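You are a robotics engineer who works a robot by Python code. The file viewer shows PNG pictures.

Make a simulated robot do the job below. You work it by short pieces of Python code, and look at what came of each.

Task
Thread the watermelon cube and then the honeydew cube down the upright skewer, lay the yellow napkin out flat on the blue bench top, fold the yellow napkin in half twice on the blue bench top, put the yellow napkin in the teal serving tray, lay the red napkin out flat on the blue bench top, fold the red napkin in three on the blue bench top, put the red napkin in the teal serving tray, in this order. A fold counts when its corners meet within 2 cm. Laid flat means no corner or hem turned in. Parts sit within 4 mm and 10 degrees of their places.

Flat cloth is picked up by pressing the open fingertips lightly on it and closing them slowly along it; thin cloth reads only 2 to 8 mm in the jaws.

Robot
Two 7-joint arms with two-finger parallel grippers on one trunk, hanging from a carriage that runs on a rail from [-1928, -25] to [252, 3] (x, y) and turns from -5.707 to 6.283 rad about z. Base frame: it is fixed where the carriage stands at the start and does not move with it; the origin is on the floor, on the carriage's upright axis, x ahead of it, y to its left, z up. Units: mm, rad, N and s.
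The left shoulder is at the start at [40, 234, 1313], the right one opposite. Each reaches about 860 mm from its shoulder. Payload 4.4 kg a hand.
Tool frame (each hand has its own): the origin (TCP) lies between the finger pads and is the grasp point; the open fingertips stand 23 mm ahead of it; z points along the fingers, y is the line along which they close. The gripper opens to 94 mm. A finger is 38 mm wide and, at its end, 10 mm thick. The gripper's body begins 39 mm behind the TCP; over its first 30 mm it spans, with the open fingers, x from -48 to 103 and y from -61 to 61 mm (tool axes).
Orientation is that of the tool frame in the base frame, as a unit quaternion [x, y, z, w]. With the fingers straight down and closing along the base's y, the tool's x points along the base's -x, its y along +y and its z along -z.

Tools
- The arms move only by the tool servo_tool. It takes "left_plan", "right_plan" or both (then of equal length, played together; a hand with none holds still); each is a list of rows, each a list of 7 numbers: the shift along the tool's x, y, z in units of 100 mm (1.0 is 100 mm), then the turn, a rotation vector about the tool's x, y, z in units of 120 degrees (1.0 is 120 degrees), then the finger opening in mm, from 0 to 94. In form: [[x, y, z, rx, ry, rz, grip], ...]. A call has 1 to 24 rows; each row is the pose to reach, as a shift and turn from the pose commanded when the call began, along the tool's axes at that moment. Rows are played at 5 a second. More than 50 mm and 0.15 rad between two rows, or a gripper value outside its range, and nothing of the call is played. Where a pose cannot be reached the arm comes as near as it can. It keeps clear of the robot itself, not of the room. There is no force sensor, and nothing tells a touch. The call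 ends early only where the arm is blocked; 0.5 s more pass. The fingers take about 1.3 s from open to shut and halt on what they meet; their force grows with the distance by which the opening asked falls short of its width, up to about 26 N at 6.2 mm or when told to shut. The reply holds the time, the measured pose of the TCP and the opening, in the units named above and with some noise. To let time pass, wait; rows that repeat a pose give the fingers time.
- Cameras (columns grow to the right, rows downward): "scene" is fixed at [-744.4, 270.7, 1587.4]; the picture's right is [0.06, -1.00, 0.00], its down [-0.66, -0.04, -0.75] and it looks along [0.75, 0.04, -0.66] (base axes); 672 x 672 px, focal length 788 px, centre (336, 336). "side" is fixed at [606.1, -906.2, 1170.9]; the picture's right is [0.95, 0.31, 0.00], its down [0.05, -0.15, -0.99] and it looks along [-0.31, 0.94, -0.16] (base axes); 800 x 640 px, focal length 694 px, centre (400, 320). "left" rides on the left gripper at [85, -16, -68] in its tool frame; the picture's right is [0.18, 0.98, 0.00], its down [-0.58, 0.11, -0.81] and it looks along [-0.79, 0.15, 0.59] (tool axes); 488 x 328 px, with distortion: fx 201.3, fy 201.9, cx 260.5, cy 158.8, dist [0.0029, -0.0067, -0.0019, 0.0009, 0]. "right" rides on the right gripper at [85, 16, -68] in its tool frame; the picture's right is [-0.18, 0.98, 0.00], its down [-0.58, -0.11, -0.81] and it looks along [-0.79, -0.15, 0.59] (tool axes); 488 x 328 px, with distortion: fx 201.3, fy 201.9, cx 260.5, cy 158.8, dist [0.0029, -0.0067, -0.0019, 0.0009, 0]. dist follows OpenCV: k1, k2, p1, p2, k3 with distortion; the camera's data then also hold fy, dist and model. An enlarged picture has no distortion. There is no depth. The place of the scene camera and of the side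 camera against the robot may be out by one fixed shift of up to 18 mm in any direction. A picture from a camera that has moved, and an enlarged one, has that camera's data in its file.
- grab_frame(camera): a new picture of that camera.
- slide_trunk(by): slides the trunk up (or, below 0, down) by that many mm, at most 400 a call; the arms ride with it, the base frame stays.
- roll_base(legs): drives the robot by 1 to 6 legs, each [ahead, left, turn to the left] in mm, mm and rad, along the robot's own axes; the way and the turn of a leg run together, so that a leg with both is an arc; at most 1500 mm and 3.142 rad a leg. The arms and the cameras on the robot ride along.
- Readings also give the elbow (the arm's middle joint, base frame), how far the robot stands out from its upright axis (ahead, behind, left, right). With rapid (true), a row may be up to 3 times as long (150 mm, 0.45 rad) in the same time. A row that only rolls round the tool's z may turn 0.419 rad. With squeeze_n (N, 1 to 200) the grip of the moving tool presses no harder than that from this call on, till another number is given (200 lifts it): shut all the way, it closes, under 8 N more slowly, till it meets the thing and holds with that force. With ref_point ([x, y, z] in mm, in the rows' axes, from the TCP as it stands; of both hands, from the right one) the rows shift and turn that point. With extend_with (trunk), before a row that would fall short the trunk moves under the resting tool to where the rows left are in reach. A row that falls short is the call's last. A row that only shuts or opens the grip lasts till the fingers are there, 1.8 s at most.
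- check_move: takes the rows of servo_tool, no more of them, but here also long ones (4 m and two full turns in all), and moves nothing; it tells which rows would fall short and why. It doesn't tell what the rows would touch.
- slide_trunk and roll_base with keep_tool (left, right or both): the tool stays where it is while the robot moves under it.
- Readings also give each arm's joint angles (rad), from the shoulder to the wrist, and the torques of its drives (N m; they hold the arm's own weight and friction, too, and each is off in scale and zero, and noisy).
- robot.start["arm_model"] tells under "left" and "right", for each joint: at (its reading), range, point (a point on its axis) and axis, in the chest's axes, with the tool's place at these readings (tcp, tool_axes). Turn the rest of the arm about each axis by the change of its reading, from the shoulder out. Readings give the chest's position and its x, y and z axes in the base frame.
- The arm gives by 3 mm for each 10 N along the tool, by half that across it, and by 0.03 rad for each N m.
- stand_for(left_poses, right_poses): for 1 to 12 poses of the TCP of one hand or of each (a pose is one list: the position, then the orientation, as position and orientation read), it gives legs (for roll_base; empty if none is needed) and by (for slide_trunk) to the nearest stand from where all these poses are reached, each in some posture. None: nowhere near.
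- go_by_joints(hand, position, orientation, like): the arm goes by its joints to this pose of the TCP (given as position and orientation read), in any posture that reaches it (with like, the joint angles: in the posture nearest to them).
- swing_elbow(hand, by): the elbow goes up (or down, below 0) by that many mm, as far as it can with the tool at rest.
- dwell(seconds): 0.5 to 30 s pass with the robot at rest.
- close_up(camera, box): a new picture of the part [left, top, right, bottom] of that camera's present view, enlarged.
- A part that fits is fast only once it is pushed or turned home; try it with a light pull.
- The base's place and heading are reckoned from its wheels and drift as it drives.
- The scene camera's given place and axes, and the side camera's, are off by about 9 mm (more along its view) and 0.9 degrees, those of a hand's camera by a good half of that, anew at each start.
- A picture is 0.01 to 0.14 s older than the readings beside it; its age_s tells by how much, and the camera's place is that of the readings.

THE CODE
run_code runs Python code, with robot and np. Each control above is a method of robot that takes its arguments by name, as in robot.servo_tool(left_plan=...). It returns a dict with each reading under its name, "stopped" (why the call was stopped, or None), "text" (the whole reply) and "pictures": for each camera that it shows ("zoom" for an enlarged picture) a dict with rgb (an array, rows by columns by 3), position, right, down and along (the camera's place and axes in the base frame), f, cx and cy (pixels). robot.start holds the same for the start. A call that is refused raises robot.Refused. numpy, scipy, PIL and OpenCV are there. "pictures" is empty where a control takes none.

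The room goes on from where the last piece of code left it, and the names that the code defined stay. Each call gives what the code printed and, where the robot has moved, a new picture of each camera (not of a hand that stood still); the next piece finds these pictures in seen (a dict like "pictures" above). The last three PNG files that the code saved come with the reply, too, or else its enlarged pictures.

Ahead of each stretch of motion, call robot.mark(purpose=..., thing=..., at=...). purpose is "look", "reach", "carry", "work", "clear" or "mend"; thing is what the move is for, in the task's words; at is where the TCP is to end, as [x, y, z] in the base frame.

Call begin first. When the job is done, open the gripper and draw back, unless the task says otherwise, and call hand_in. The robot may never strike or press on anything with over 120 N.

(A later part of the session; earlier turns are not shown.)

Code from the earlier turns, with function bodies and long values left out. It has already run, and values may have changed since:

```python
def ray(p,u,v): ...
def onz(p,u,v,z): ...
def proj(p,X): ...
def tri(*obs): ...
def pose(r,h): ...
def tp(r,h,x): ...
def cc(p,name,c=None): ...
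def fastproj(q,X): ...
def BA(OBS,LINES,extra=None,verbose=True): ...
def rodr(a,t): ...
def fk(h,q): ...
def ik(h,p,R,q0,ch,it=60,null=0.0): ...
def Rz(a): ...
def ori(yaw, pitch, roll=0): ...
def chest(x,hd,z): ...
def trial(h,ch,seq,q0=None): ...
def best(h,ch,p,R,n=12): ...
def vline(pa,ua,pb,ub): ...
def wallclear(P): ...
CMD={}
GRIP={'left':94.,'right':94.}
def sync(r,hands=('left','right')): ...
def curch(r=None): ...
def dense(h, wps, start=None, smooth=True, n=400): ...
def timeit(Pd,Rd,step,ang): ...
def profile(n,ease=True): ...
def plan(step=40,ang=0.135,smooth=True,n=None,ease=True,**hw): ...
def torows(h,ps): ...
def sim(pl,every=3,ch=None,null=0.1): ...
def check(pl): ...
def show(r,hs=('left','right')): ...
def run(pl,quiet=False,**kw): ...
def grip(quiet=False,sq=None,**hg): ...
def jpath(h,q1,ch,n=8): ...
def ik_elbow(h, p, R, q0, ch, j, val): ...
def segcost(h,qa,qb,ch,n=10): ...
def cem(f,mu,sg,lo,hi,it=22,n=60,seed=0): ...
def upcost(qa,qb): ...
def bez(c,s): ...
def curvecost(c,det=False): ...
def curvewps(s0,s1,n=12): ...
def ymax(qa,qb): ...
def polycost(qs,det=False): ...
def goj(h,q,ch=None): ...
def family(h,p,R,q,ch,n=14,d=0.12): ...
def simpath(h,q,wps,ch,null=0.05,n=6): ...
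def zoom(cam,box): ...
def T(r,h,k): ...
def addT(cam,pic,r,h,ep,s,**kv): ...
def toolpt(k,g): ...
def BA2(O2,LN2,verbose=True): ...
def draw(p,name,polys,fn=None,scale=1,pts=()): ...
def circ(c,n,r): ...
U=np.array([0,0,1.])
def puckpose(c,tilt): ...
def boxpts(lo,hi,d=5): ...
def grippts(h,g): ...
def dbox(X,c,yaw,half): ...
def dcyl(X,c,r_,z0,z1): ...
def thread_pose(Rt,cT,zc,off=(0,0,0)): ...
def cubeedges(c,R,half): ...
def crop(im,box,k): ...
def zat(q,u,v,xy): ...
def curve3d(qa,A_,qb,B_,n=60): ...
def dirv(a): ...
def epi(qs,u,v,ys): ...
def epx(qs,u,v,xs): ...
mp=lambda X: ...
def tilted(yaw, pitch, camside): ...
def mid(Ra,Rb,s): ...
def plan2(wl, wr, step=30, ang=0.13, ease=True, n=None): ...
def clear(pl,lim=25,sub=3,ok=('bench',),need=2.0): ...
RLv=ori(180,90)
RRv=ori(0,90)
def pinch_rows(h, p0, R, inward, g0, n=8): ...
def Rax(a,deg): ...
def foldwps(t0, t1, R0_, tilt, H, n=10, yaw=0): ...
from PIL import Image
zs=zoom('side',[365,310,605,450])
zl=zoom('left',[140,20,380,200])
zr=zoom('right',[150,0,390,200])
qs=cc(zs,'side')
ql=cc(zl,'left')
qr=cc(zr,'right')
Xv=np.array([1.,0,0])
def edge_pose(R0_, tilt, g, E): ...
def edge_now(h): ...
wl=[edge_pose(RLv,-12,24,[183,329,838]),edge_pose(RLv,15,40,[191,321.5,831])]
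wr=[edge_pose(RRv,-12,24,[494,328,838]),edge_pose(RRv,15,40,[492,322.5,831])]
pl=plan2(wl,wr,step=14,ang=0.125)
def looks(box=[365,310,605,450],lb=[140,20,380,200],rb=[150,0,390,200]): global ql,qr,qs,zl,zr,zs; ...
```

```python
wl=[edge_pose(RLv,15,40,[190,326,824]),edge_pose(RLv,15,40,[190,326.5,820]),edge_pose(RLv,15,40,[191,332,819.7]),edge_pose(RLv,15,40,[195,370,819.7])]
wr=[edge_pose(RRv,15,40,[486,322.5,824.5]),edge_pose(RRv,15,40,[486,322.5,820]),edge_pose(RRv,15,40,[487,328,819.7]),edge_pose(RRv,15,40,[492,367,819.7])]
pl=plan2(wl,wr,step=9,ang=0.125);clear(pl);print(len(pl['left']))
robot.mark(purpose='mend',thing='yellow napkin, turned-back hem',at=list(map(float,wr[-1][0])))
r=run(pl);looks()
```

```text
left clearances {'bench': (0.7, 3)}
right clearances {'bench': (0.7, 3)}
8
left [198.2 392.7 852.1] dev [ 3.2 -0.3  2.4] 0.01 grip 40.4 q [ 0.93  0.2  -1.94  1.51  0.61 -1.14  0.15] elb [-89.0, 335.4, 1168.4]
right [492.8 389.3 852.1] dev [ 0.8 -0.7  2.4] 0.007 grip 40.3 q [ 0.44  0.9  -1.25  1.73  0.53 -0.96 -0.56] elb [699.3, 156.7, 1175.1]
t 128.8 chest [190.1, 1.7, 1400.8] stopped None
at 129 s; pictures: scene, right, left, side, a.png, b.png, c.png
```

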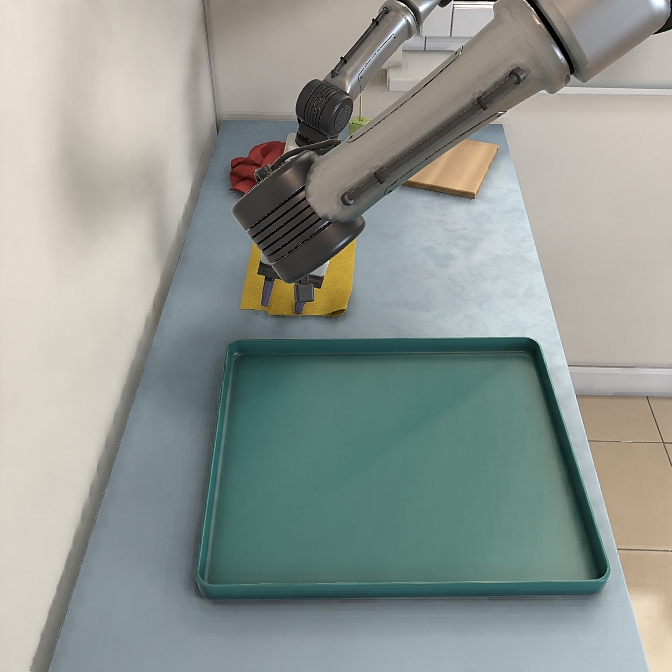

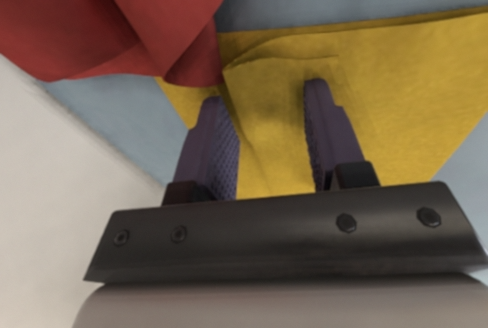

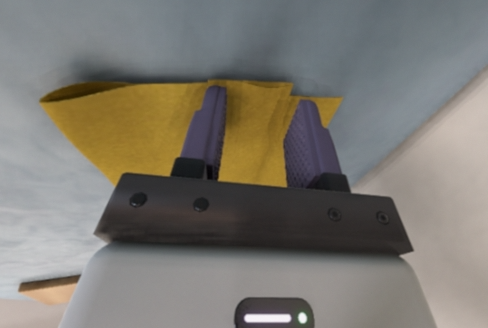

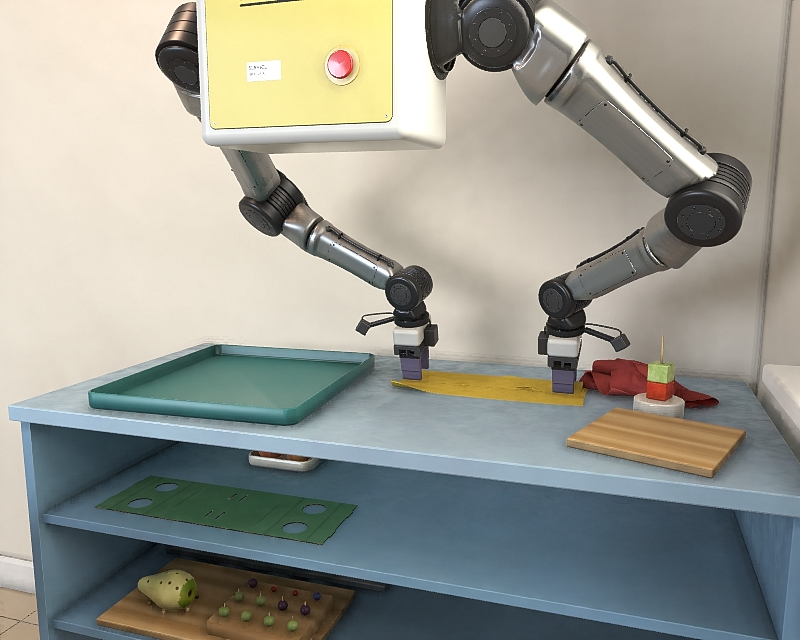

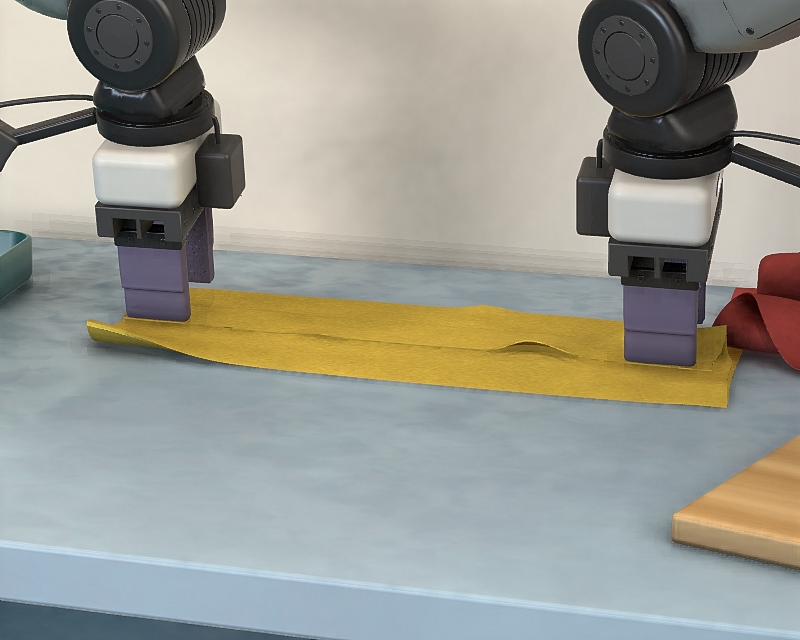

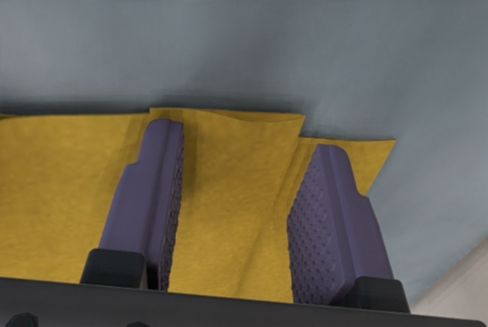

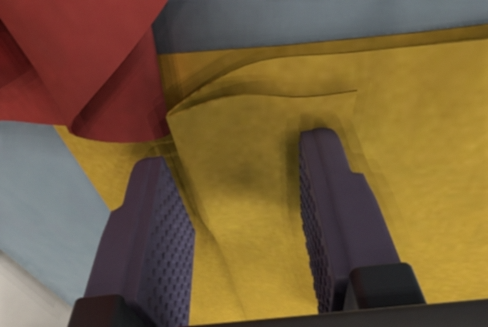

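```python
wl=[edge_pose(RLv,15,40,[194,316,820]),edge_pose(RLv,14,38,[194,312,821]),edge_pose(RLv,8,22,[195,304,829]),(np.array([196,307,852.]),RLv,5)]
wr=[edge_pose(RRv,15,40,[491,313,820]),edge_pose(RRv,14,38,[491,309,821]),edge_pose(RRv,8,22,[492,301,829]),(np.array([494,304,852.]),RRv,5)]
pl=plan2(wl,wr,step=12,ang=0.1);clear(pl);print(len(pl['left']))
robot.mark(purpose='mend',thing='yellow napkin, turned-back hem',at=list(map(float,wr[-1][0])))
r=run(pl);looks()
```

```text
left clearances {'bench': (0.7, 1)}
right clearances {'bench': (0.7, 1)}
9
left [198.1 306.8 854.8] dev [ 2.1 -0.2  2.8] 0.003 grip 5.7 q [ 0.88  0.23 -1.93  1.63  0.8  -1.2   0.14] elb [-97.7, 324.7, 1156.4]
right [494.2 303.8 852.3] dev [ 0.2 -0.2  0.3] 0.004 grip 5.1 q [ 0.39  0.97 -1.29  1.85  0.7  -1.1  -0.58] elb [714.2, 132.6, 1184.6]
t 131.3 chest [189.9, 1.7, 1400.7] stopped None
at 131 s; pictures: scene, right, left, side, a.png, b.png, c.png
```

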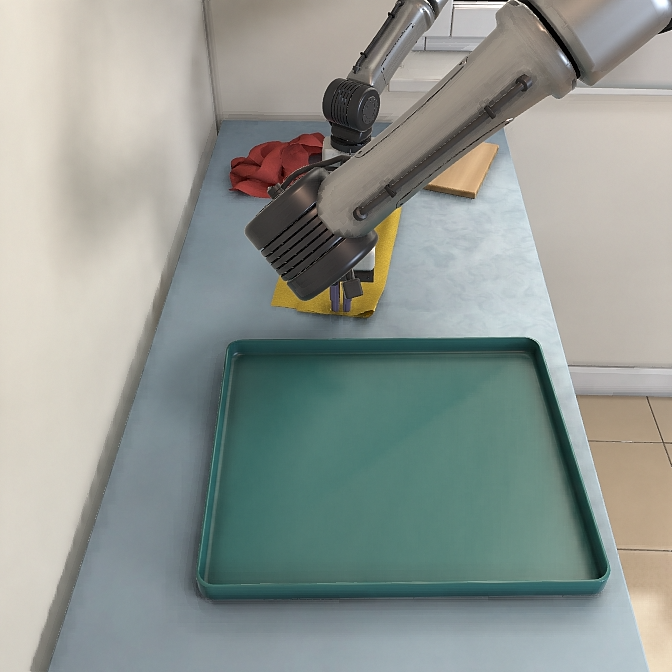

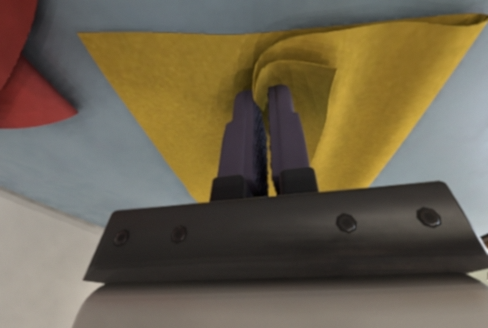

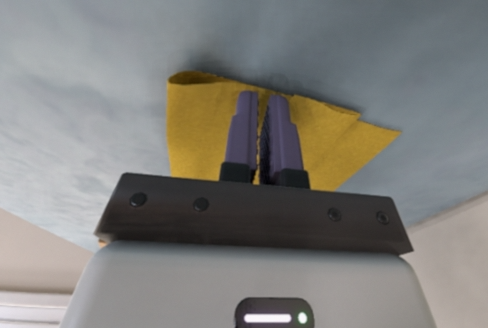

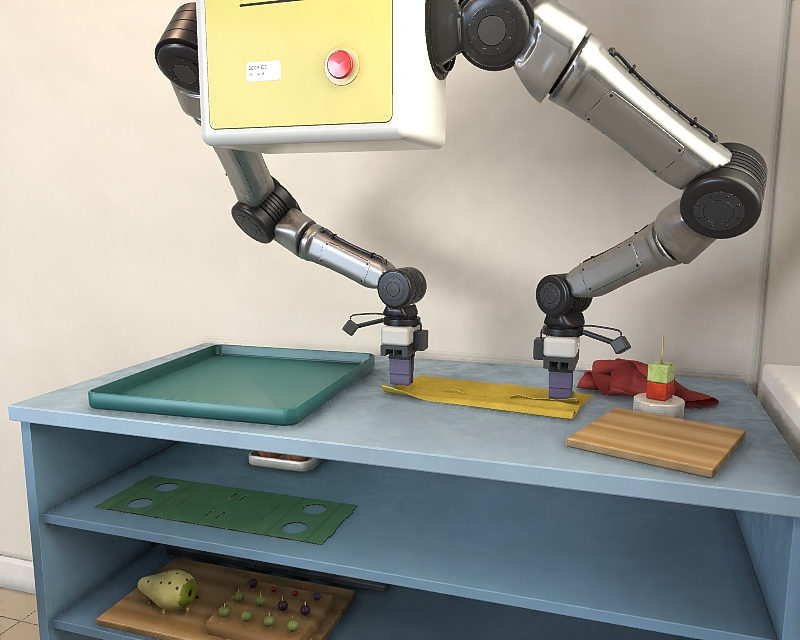

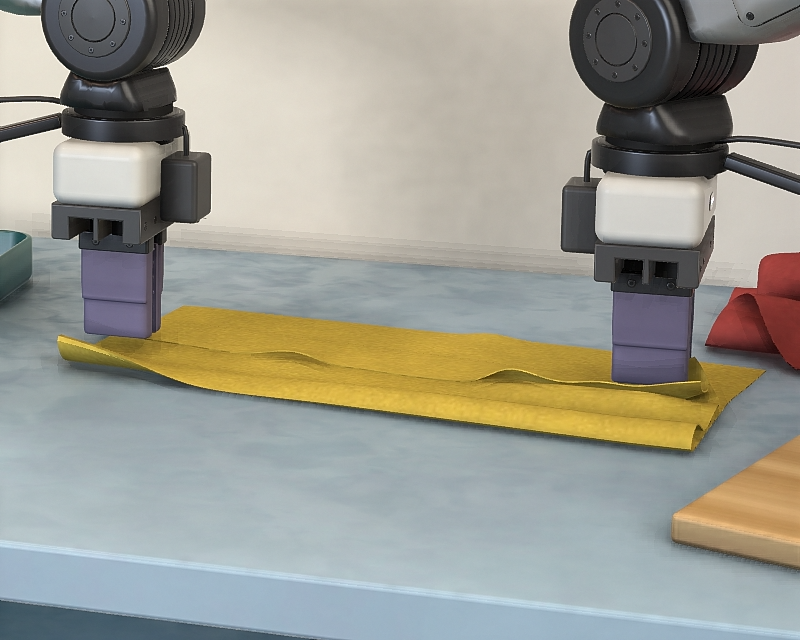

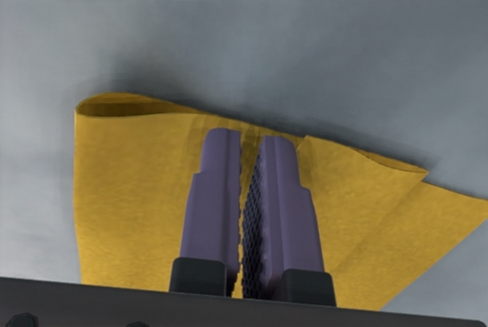

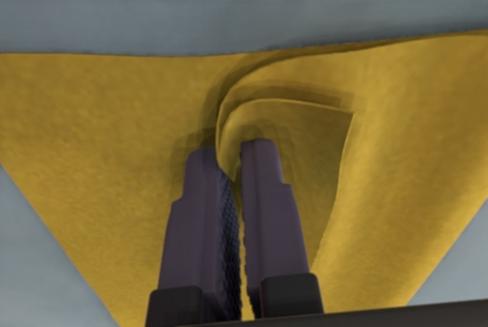

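```python
z2=zoom('side',[530,375,605,430]);Image.fromarray(z2['rgb']).save('/tmp/a.png')
zr2=zoom('right',[200,10,360,130]);Image.fromarray(zr2['rgb']).save('/tmp/c.png')
z3=zoom('scene',[260,190,420,330]);Image.fromarray(z3['rgb']).save('/tmp/b.png')
print('R corner',tri((qs,697,397),(qr,353,113)))
print('R apex',tri((qs,700,360),(qr,228,178)))
print('L corner',onz(ql,307,136,822.5))
print('L apex',onz(ql,427,173,824))
print('L fold',tri((qs,58,337),(ql,76,110)))
print('D',onz(qs,767,371,820.3),'R fold',onz(qs,694,450,820.3))
qq=cc(seen['right'],'right');print('D',onz(qq,79,33,820.3),'Rfold',onz(qq,486,15,825))
qq=cc(seen['left'],'left');print('P',onz(qq,402,131,820.3))
```

```text
R corner (array([518.7, 270.2, 833.1]), array([2.5, 2.5]))
R apex (array([515.7, 305. , 845.1]), array([4.3, 4.3]))
L corner [181.5 325.7 822.5]
L apex [187.8 374.  824. ]
L fold (array([175.9, 255.9, 836.7]), array([0.6, 0.6]))
D [549.8 377.6 820.3] R fold [524.7 214.7 820.3]
D [547.2 381.  820.3] Rfold [523.1 210.5 825. ]
P [199.2 416.9 820.3]
at 131 s; pictures: a.png, c.png, b.png
```

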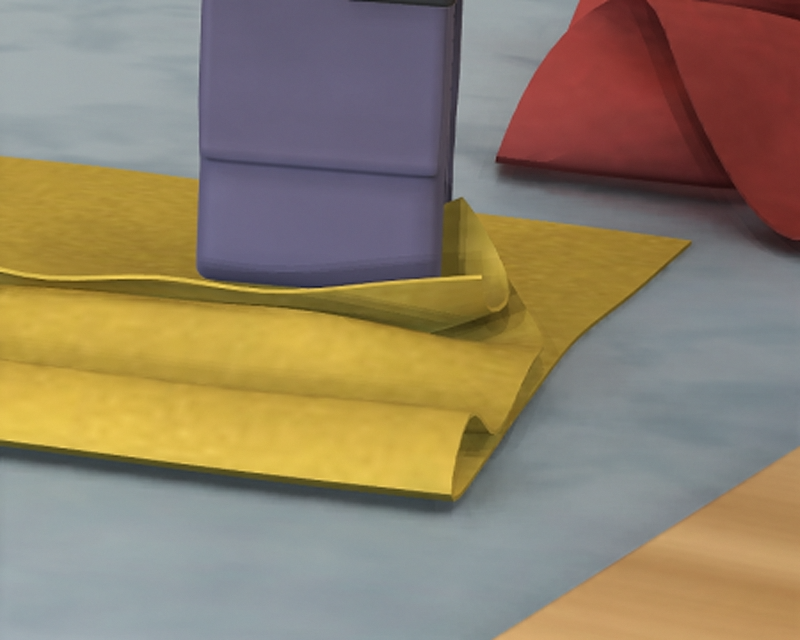

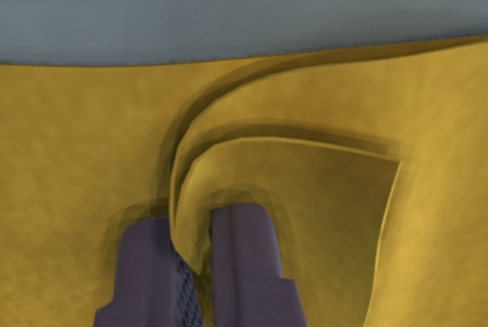

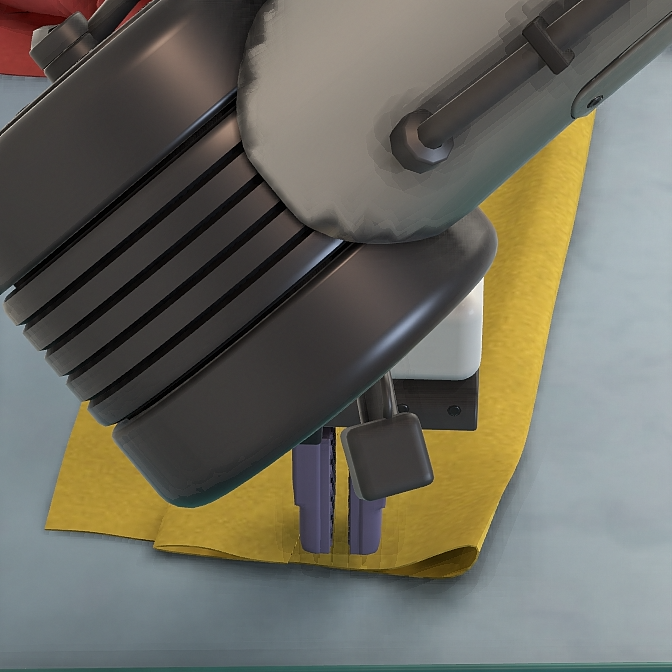

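```python
YW=-7.0
def pin_pose(R0_,g,N,dz=1.0,yaw=YW):
    # N: middle of the near finger's end face; the near finger stands dz lower than the far one
    t=np.degrees(dz/(g+10));R=Rz(yaw)@Rax(Xv,t)@R0_;y=R[:,1]*np.sign(R[:,1][1])
    return np.array(N,float)-23*R[:,2]+(g/2+5)*y,R,g
NL=np.array([201.5,312.5,817.8])
L=[pin_pose(RLv,5,NL+[-2,-4,10],yaw=-3.5),pin_pose(RLv,5,NL+[0,0,7]),pin_pose(RLv,5,NL+[0,0,2]),pin_pose(RLv,5,NL),pin_pose(RLv,5,NL)]+[pin_pose(RLv,g,NL) for g in (10,16,22,28,34,40)]
def tip_pose(R,T,g): return np.array(T,float)-23*R[:,2],R,g
Re=Rz(YW)@Rax(Xv,-25)@RRv
t0=CMD['right'][0]+23*CMD['right'][1][:,2];t1=np.array([508,325,831.])
Rr_=[(CMD['right'][0],RRv,0)]*3
for s in (np.linspace(0,1,9)[1:]):
    s=(1-np.cos(np.pi*s))/2
    Rr_.append(tip_pose(mid(RRv,Re,s),t0*(1-s)+t1*s+U*6*np.sin(np.pi*s),0))
pl={'left':L,'right':Rr_};print(len(L),len(Rr_));clear(pl)
robot.mark(purpose='mend',thing='yellow napkin, turned-back hem',at=list(map(float,L[-1][0])))
r=run(pl);looks([365,320,620,460],[140,20,420,200],[70,0,390,200])
```

```text
11 11
left clearances {'bench': (-1.5, 6)}
right clearances {'bench': (7.8, 11)}
left [205.8 333.9 845.9] dev [ 1.3 -3.   4.6] 0.008 grip 40.6 q [ 0.9   0.18 -1.94  1.53  0.85 -1.14 -0.04] elb [-84.0, 329.8, 1161.0]
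right [508.5 335.7 851.9] dev [-0.7  1.1  0.1] 0.002 grip 2.0 q [ 0.53  0.84 -1.25  1.52  1.23 -1.37 -0.83] elb [680.8, 183.3, 1173.6]
t 134.0 chest [189.7, 1.7, 1400.7] stopped None
at 134 s; pictures: scene, right, left, side, a.png, b.png, c.png
```

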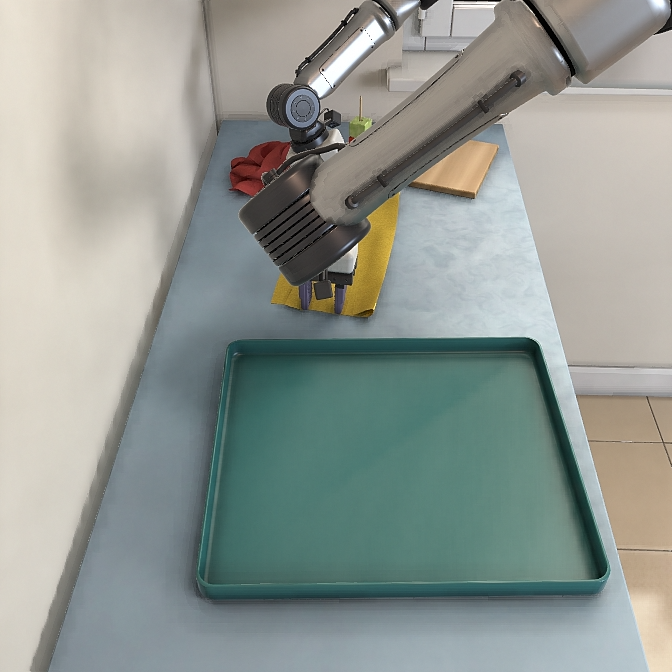

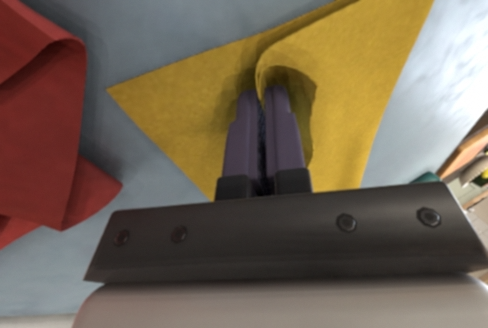

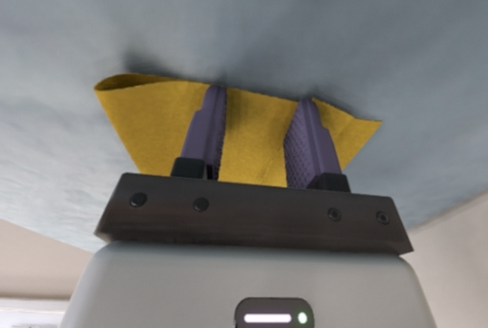

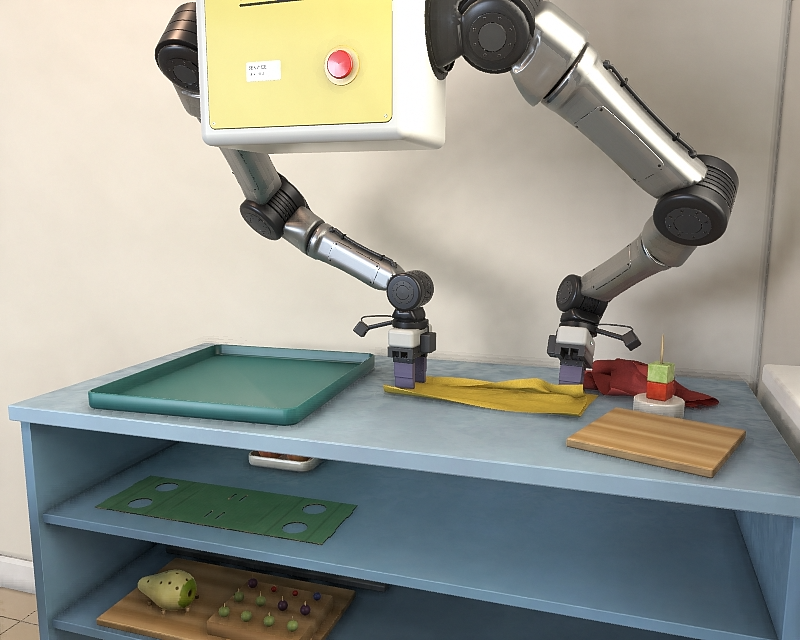

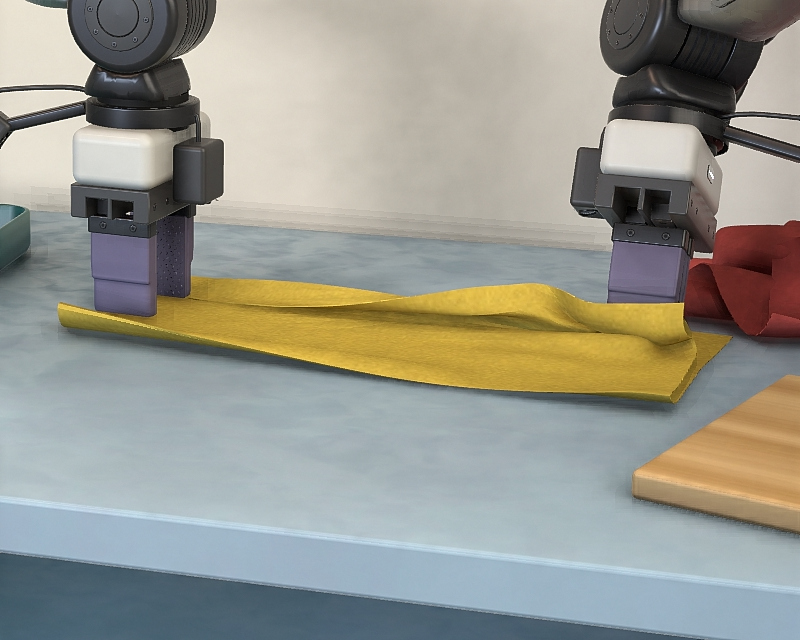

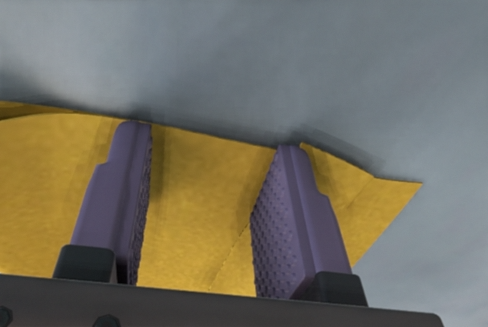

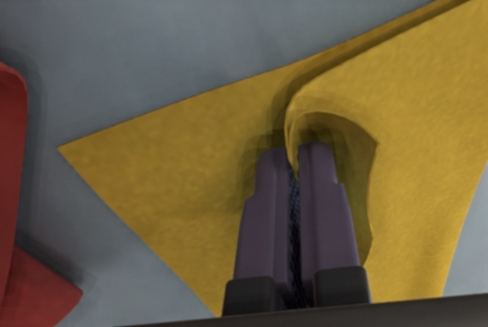

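```python
L=[pin_pose(RLv,g,NL) for g in (47,54,61,68,75,82,88)]
pl={'left':L};clear(pl)
r=run(pl);looks([365,320,620,460],[140,20,460,220],[70,0,390,200])
```

```text
left clearances {'bench': (-1.3, 1)}
left [210.4 359.6 844.6] dev [ 3.  -1.3  3.3] 0.01 grip 87.8 q [ 0.92  0.17 -1.92  1.45  0.92 -1.12 -0.12] elb [-76.6, 337.4, 1165.4]
t 136.2 chest [189.9, 1.9, 1400.7] stopped None
at 136 s; pictures: scene, left, side, a.png, b.png, c.png
```

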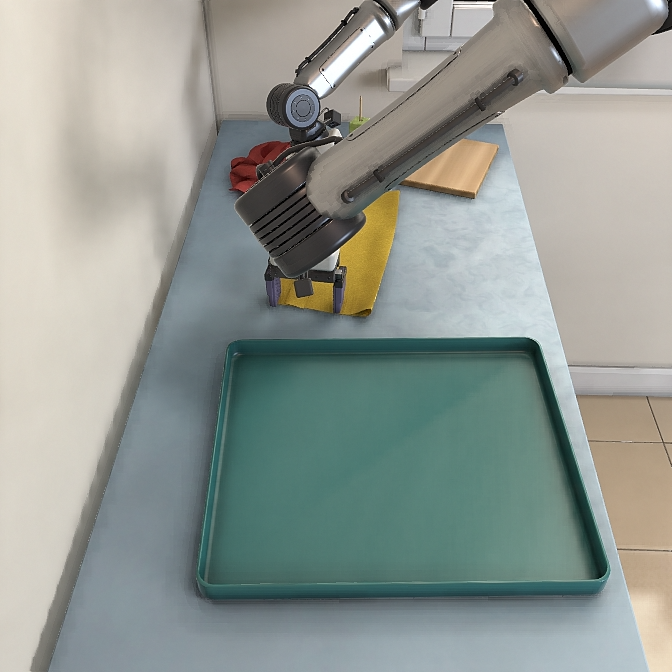

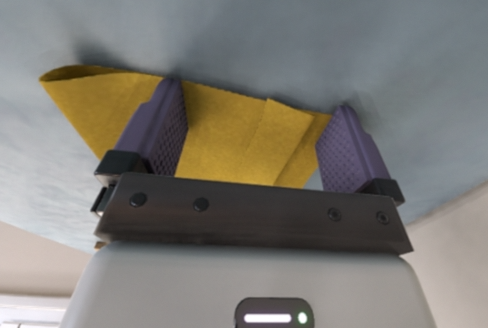

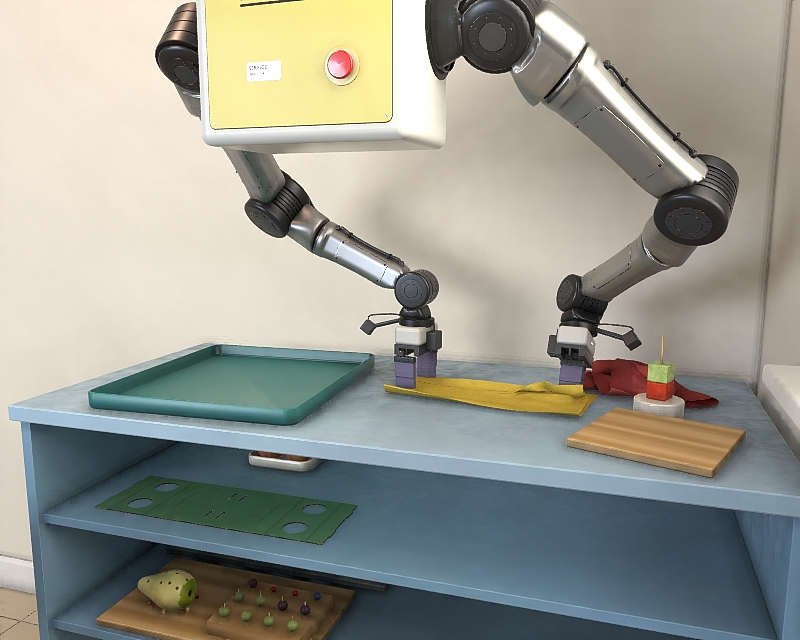

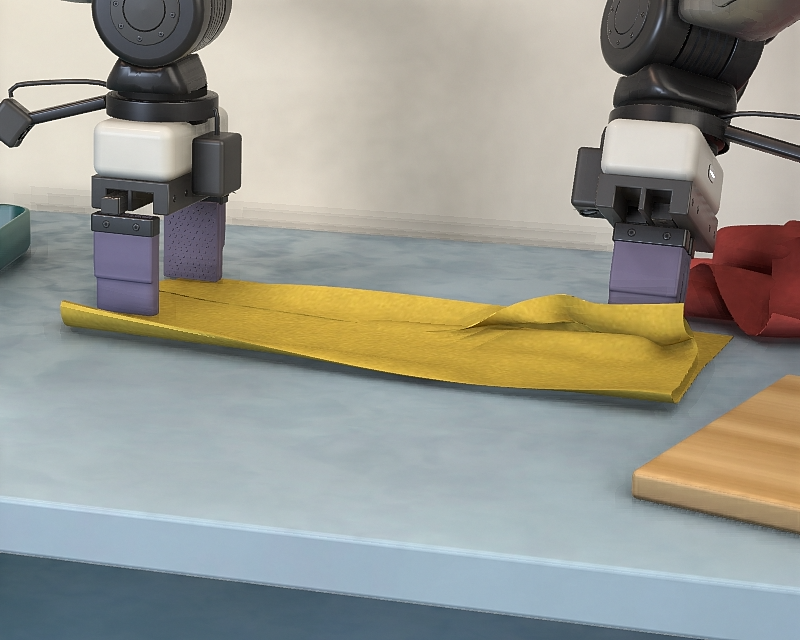

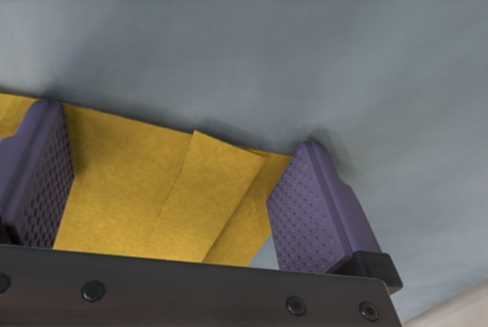

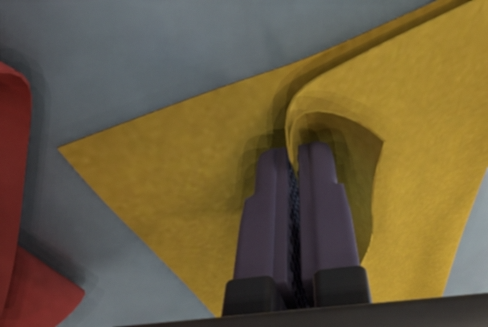

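```python
print('Lcorner',onz(ql,195,131,822.5),'apex',onz(ql,265,157,823))
z1=zoom('left',[250,80,345,145]);Image.fromarray(z1['rgb']).save('/tmp/b.png')
z2=zoom('side',[500,365,605,425]);Image.fromarray(z2['rgb']).save('/tmp/c.png')
z3=zoom('side',[380,360,510,420]);Image.fromarray(z3['rgb']).save('/tmp/a.png')
print('R corner',tri((qs,683,303),(qr,383,141)))
print('D',onz(qr,58,148,820.3))
```

```text
Lcorner [192.1 364.2 822.5] apex [202.7 393.8 823. ]
R corner (array([530.2, 306.6, 857.4]), array([1.5, 1.5]))
D [552.8 383.1 820.3]
at 136 s; pictures: b.png, c.png, a.png
```

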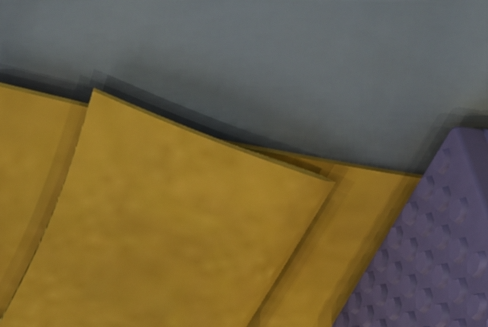

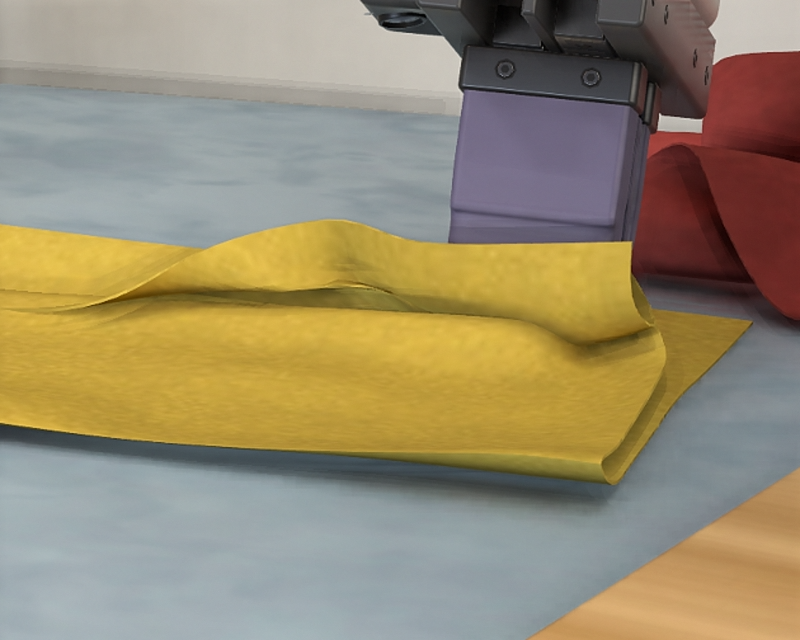

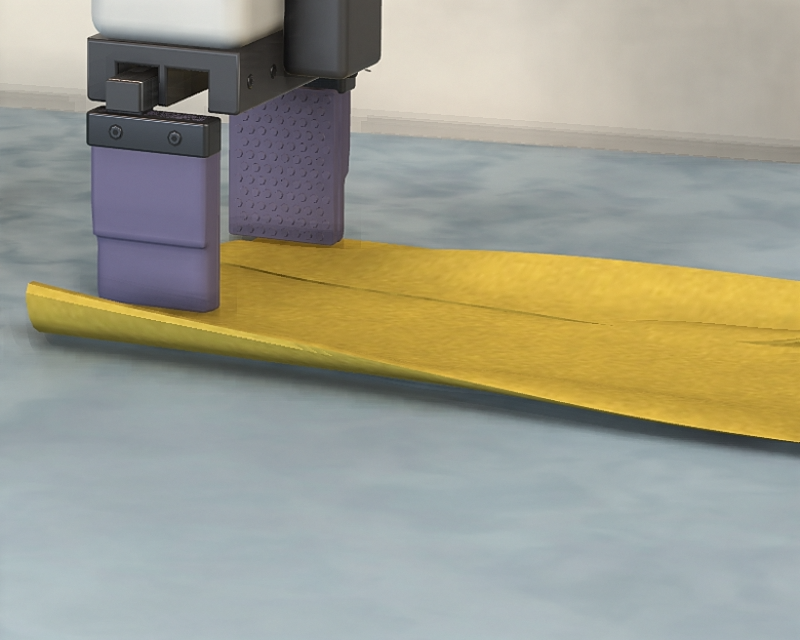

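```python
q2=cc(z2,'side');q3=cc(z3,'side')
zr3=zoom('right',[330,0,488,110]);Image.fromarray(zr3['rgb']).save('/tmp/a.png')
zl3=zoom('left',[20,30,200,150]);Image.fromarray(zl3['rgb']).save('/tmp/b.png')
zc=zoom('scene',[330,170,430,330]);Image.fromarray(zc['rgb']).save('/tmp/c.png');qc=cc(zc,'scene')
for z in (820.3,824,828): print(z,onz(q2,613,484,z),onz(q2,602,464,z+6))
print('peak',[onz(q2,335,220,z) for z in (845,850,855,860)])
print('L fold',tri((q3,28,283),(cc(seen['left'],'left'),39,79)))
```

```text
820.3 [534.8 232.8 820.3] [532.7 226.8 826.3]
824 [535.6 220.3 824. ] [533.5 214.2 830. ]
828 [536.5 206.9 828. ] [534.5 200.6 834. ]
peak [array([459.4, 348.7, 845. ]), array([461.8, 328.8, 850. ]), array([464.1, 308.8, 855. ]), array([466.5, 288.9, 860. ])]
L fold (array([177.7, 260.5, 837.8]), array([1.3, 1.3]))
at 136 s; pictures: a.png, b.png, c.png
```

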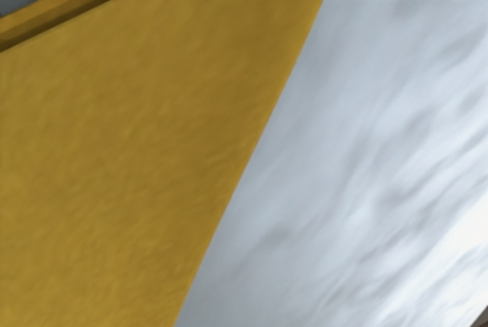

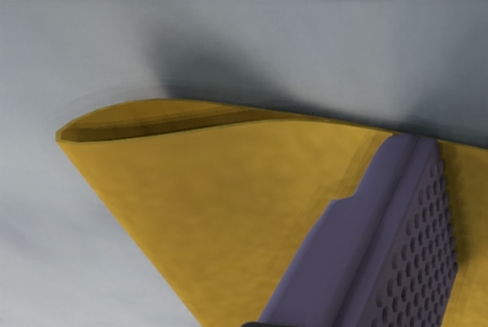

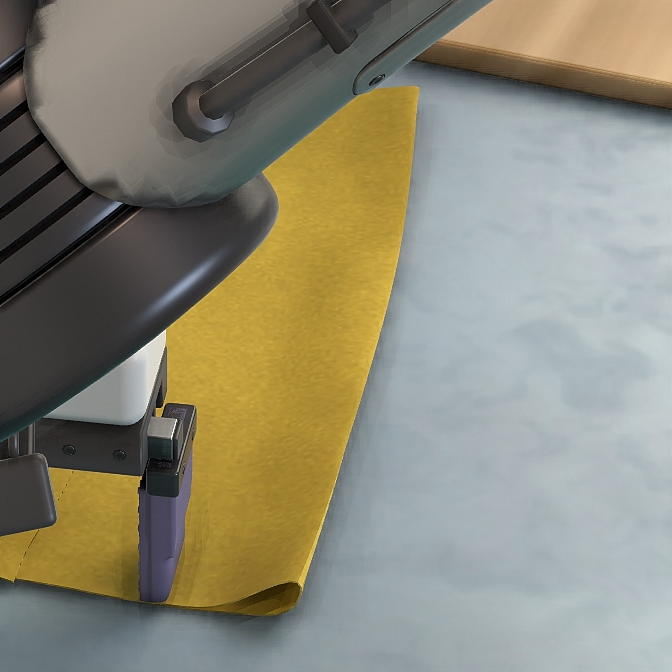

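```python
print(tri((q2,602,464),(qc,418,86)), tri((q2,613,484),(qc,418,92)))
print('L',tri((q3,28,283),(qc,298,582)))
for u,v in [(412,160),(400,250),(375,350),(340,450),(310,560)]: print(onz(qc,u,v,823).round(0))
```

```text
(array([533.8, 214.2, 830.5]), array([0.5, 0.5])) (array([536.2, 214. , 826.2]), array([0.3, 0.3]))
L (array([178.7, 261.5, 837.9]), array([0., 0.]))
[486. 217. 823.]
[416. 223. 823.]
[344. 233. 823.]
[278. 247. 823.]
[210. 257. 823.]
at 136 s; pictures: none, as the robot has not moved
```

```python
YW=-7.0
RL7=Rz(YW)@RLv;RR7=Rz(YW)@RRv;dF=Rz(YW)@np.array([0,1.,0])
GL=np.array([203,258.5,0])+dF*6;GR=np.array([513,215.5,0])+dF*6   # jaw centres, opening 52: near pad 20 before the fold, far pad 32 past it
pr,Rr0=CMD['right'];pl0,Rl0=CMD['left']
wl=[(pl0+U*10,Rl0,88),(pl0+U*32+[0,-10,0],RL7,75),(GL+U*872,RL7,52)]
wr=[(pr+[0,2,2],Rr0,16),(pr+[0,12,42],mid(Rr0,RR7,.3),34),(GR+U*885,RR7,52)]
pl=plan2(wl,wr,step=24,ang=0.12)
pl={'left':[(pl0+U*3,Rl0,88)]+pl['left'],'right':[(pr,Rr0,12)]+pl['right']}
pl['left'][1]=(pl0+U*4,Rl0,88);pl['right'][1]=(pl['right'][1][0],pl['right'][1][1],14);pl['right'][2]=(pl['right'][2][0],pl['right'][2][1],max(16,pl['right'][2][2]))
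for a_,b_ in zip(pl['left'],pl['right']): print(a_[0].round(0),round(a_[2]),b_[0].round(0),round(b_[2]))
clear(pl);check(pl)
```

```text
[207. 361. 844.] 88 [509. 335. 852.] 12
[207. 361. 845.] 88 [509. 337. 855.] 14
[207. 356. 869.] 80 [509. 344. 882.] 27
[207. 348. 873.] 74 [509. 346. 894.] 35
[207. 338. 873.] 70 [509. 339. 894.] 38
[207. 325. 873.] 65 [510. 324. 893.] 42
[206. 309. 873.] 61 [511. 300. 892.] 45
[205. 291. 873.] 57 [512. 269. 890.] 48
[204. 274. 872.] 54 [513. 238. 887.] 51
[204. 264. 872.] 52 [514. 221. 885.] 52
left clearances {'bench': (-0.3, 1)}
right clearances {'bench': (5.2, 1)}
every row is in reach
at 136 s; pictures: scene, side
```

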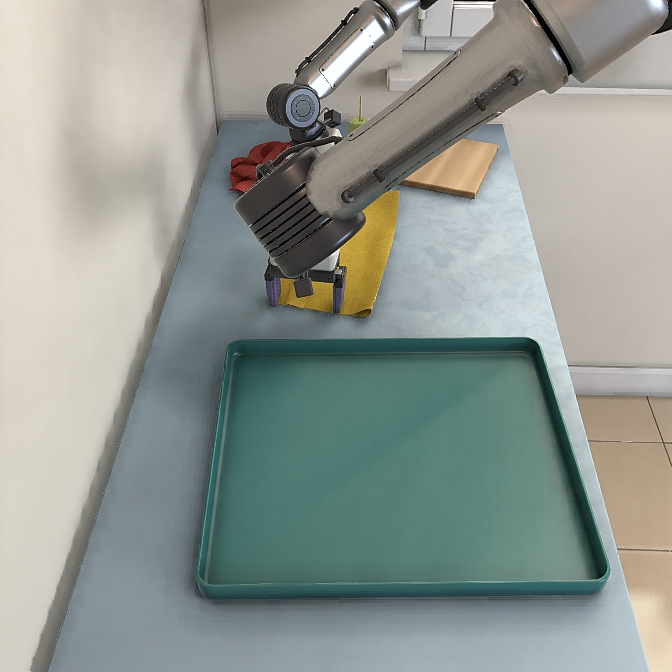

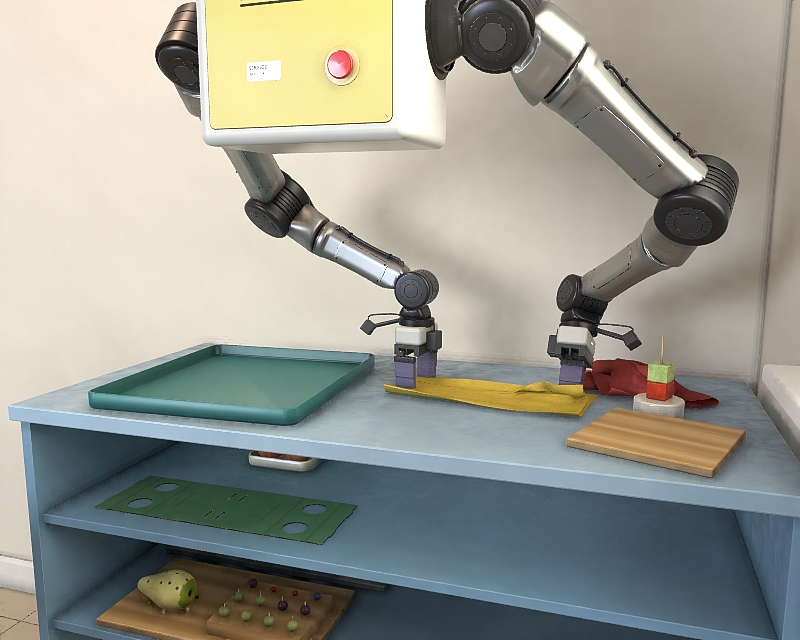

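```python
pl1={'left':[(pl0+U*3,Rl0,88),(pl0+U*8,Rl0,88),(pl0+U*18,Rl0,84),(pl0+U*28+[0,-3,0],Rl0,80),(pl0+U*32+[0,-8,0],RL7,76)],
     'right':[(pr,Rr0,10),(pr+[0,2,1],Rr0,16),(pr+[0,8,12],Rr0,22),(pr+[0,15,30],mid(Rr0,RR7,.15),28),(pr+[0,16,42],mid(Rr0,RR7,.35),32)]}
robot.mark(purpose='clear',thing='yellow napkin',at=list(map(float,pl1['right'][-1][0])))
r=run(pl1);looks([365,320,620,460],[100,20,460,220],[70,0,420,220])
```

```text
left [206.9 352.3 872. ] dev [-0.5 -0.6 -1.3] 0.002 grip 76.0 q [ 0.96  0.2  -1.93  1.57  0.92 -1.17 -0.06] elb [-84.7, 347.7, 1177.7]
right [510.2 352.1 894.9] dev [1.  1.5 1.1] 0.007 grip 31.8 q [ 0.55  0.93 -1.22  1.7   1.14 -1.35 -0.73] elb [709.6, 176.1, 1197.1]
t 137.8 chest [189.8, 1.7, 1400.8] stopped None
at 138 s; pictures: scene, right, left, side, a.png, b.png, c.png
```

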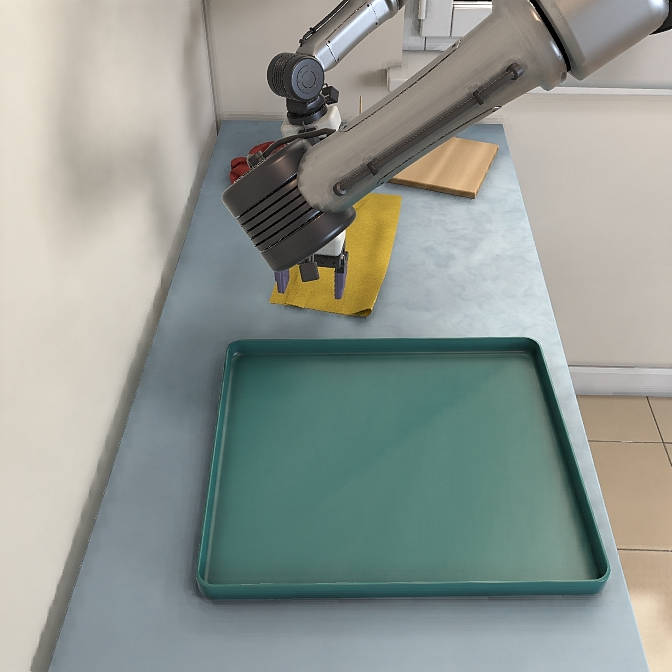

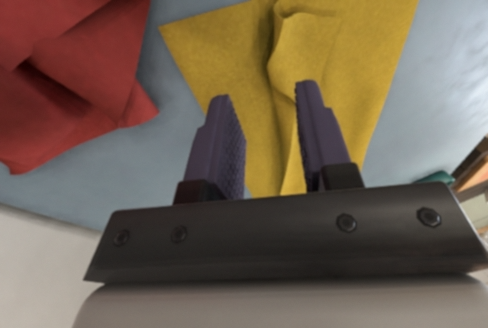

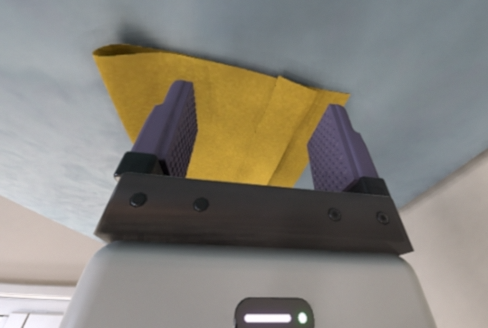

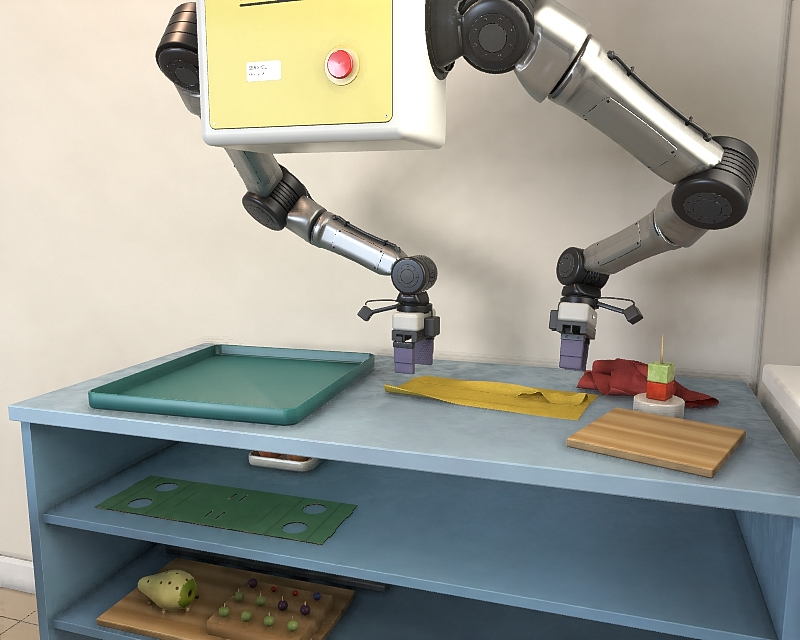

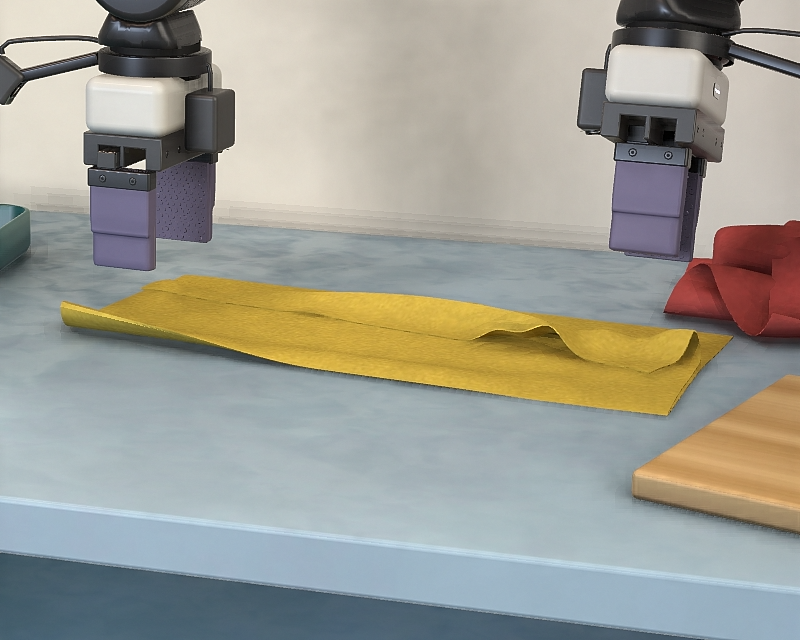

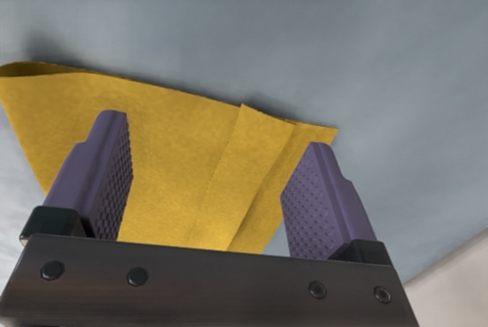

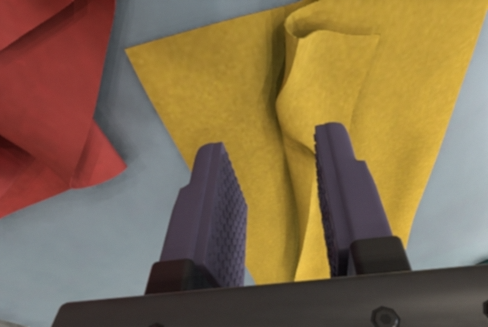

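```python
qc=cc(seen['scene'],'scene')
zc=zoom('scene',[260,170,420,330]);Image.fromarray(zc['rgb']).save('/tmp/c.png');qc=cc(zc,'scene')
print('Rfold',onz(qs,668,415,820.3),'D',onz(qs,733,336,820.3),onz(qr,124,49,820.3))
print('P',onz(ql,337,128,820.3),'Lfold',tri((qs,61,301),(cc(seen['left'],'left'),92,53)))
for u,v in [(600,407),(500,394),(400,380),(300,366)]: print(onz(qs,u,v,820.3).round(0))
```

```text
Rfold [532.6 210.2 820.3] D [555.9 381.3 820.3] [553.8 381.2 820.3]
P [205.9 418.6 820.3] Lfold (array([177.8, 261.8, 837.8]), array([0.5, 0.5]))
[498. 213. 820.]
[444. 218. 820.]
[389. 226. 820.]
[330. 235. 820.]
at 138 s; pictures: c.png
```

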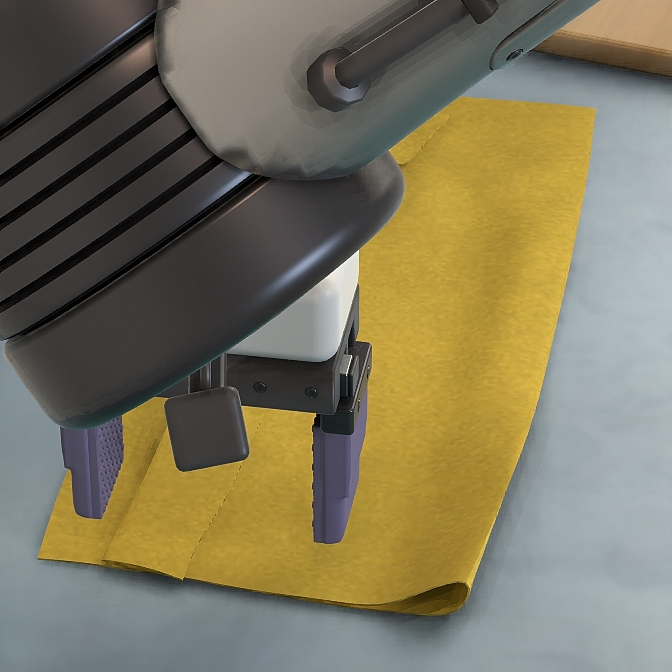

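```python
def far_pose(R0_,g,F,dz,yaw):
    # F: foot of the far pad; the near finger stands dz lower
    t=np.degrees(dz/(g+10));R=Rz(yaw)@Rax(Xv,t)@R0_;y=R[:,1]*np.sign(R[:,1][1])
    return np.array(F,float)-23*R[:,2]-(g/2)*y,R,g
dL=Rz(-9)@np.array([0,1.,0]);dR=Rz(-6)@np.array([0,1.,0])
FL=np.array([206,257.5,817.3])+dL*42;FR=np.array([509,212,817.8])+dR*44
wl=[far_pose(RLv,56,FL+[0,10,32],1.2,-9),far_pose(RLv,54,FL+U*16,1.2,-9),far_pose(RLv,54,FL,1.2,-9)]
wr=[far_pose(RRv,50,FR+[0,35,50],1.2,-6),far_pose(RRv,52,FR+U*16,1.2,-6),far_pose(RRv,52,FR,1.2,-6)]
pl=plan2(wl,wr,step=26,ang=0.12)
gs=np.linspace(52,4,11)[1:]
pl['left']+=[far_pose(RLv,g,FL,1.2*np.clip((g-10)/25,0,1),-9) for g in gs]+[far_pose(RLv,3,FL,0,-9)[:2]+(0,)]
pl['right']+=[far_pose(RRv,g,FR,1.2*np.clip((g-10)/25,0,1),-6) for g in gs]+[far_pose(RRv,3,FR,0,-6)[:2]+(0,)]
print(len(pl['left']));clear(pl);check(pl)
robot.mark(purpose='mend',thing='yellow napkin, ends of the fold',at=list(map(float,pl['right'][-1][0])))
r=run(pl);looks([365,320,620,460],[100,20,460,220],[70,0,420,220])
```

```text
19
left clearances {'bench': (-2.9, 11)}
right clearances {'bench': (-2.4, 11)}
every row is in reach
left [215.4 296.1 846.1] dev [ 3.1 -1.4  5.8] 0.001 grip 4.4 q [ 0.88  0.17 -1.98  1.59  0.81 -1.17  0.02] elb [-77.6, 325.0, 1151.4]
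right [514.7 252.1 843.8] dev [ 1.3 -2.2  3. ] 0.006 grip 13.3 q [ 0.3   1.05 -1.31  1.91  0.62 -1.02 -0.41] elb [732.6, 106.6, 1201.0]
t 141.9 chest [190.2, 1.6, 1400.3] stopped None
at 142 s; pictures: scene, right, left, side, a.png, b.png, c.png
```

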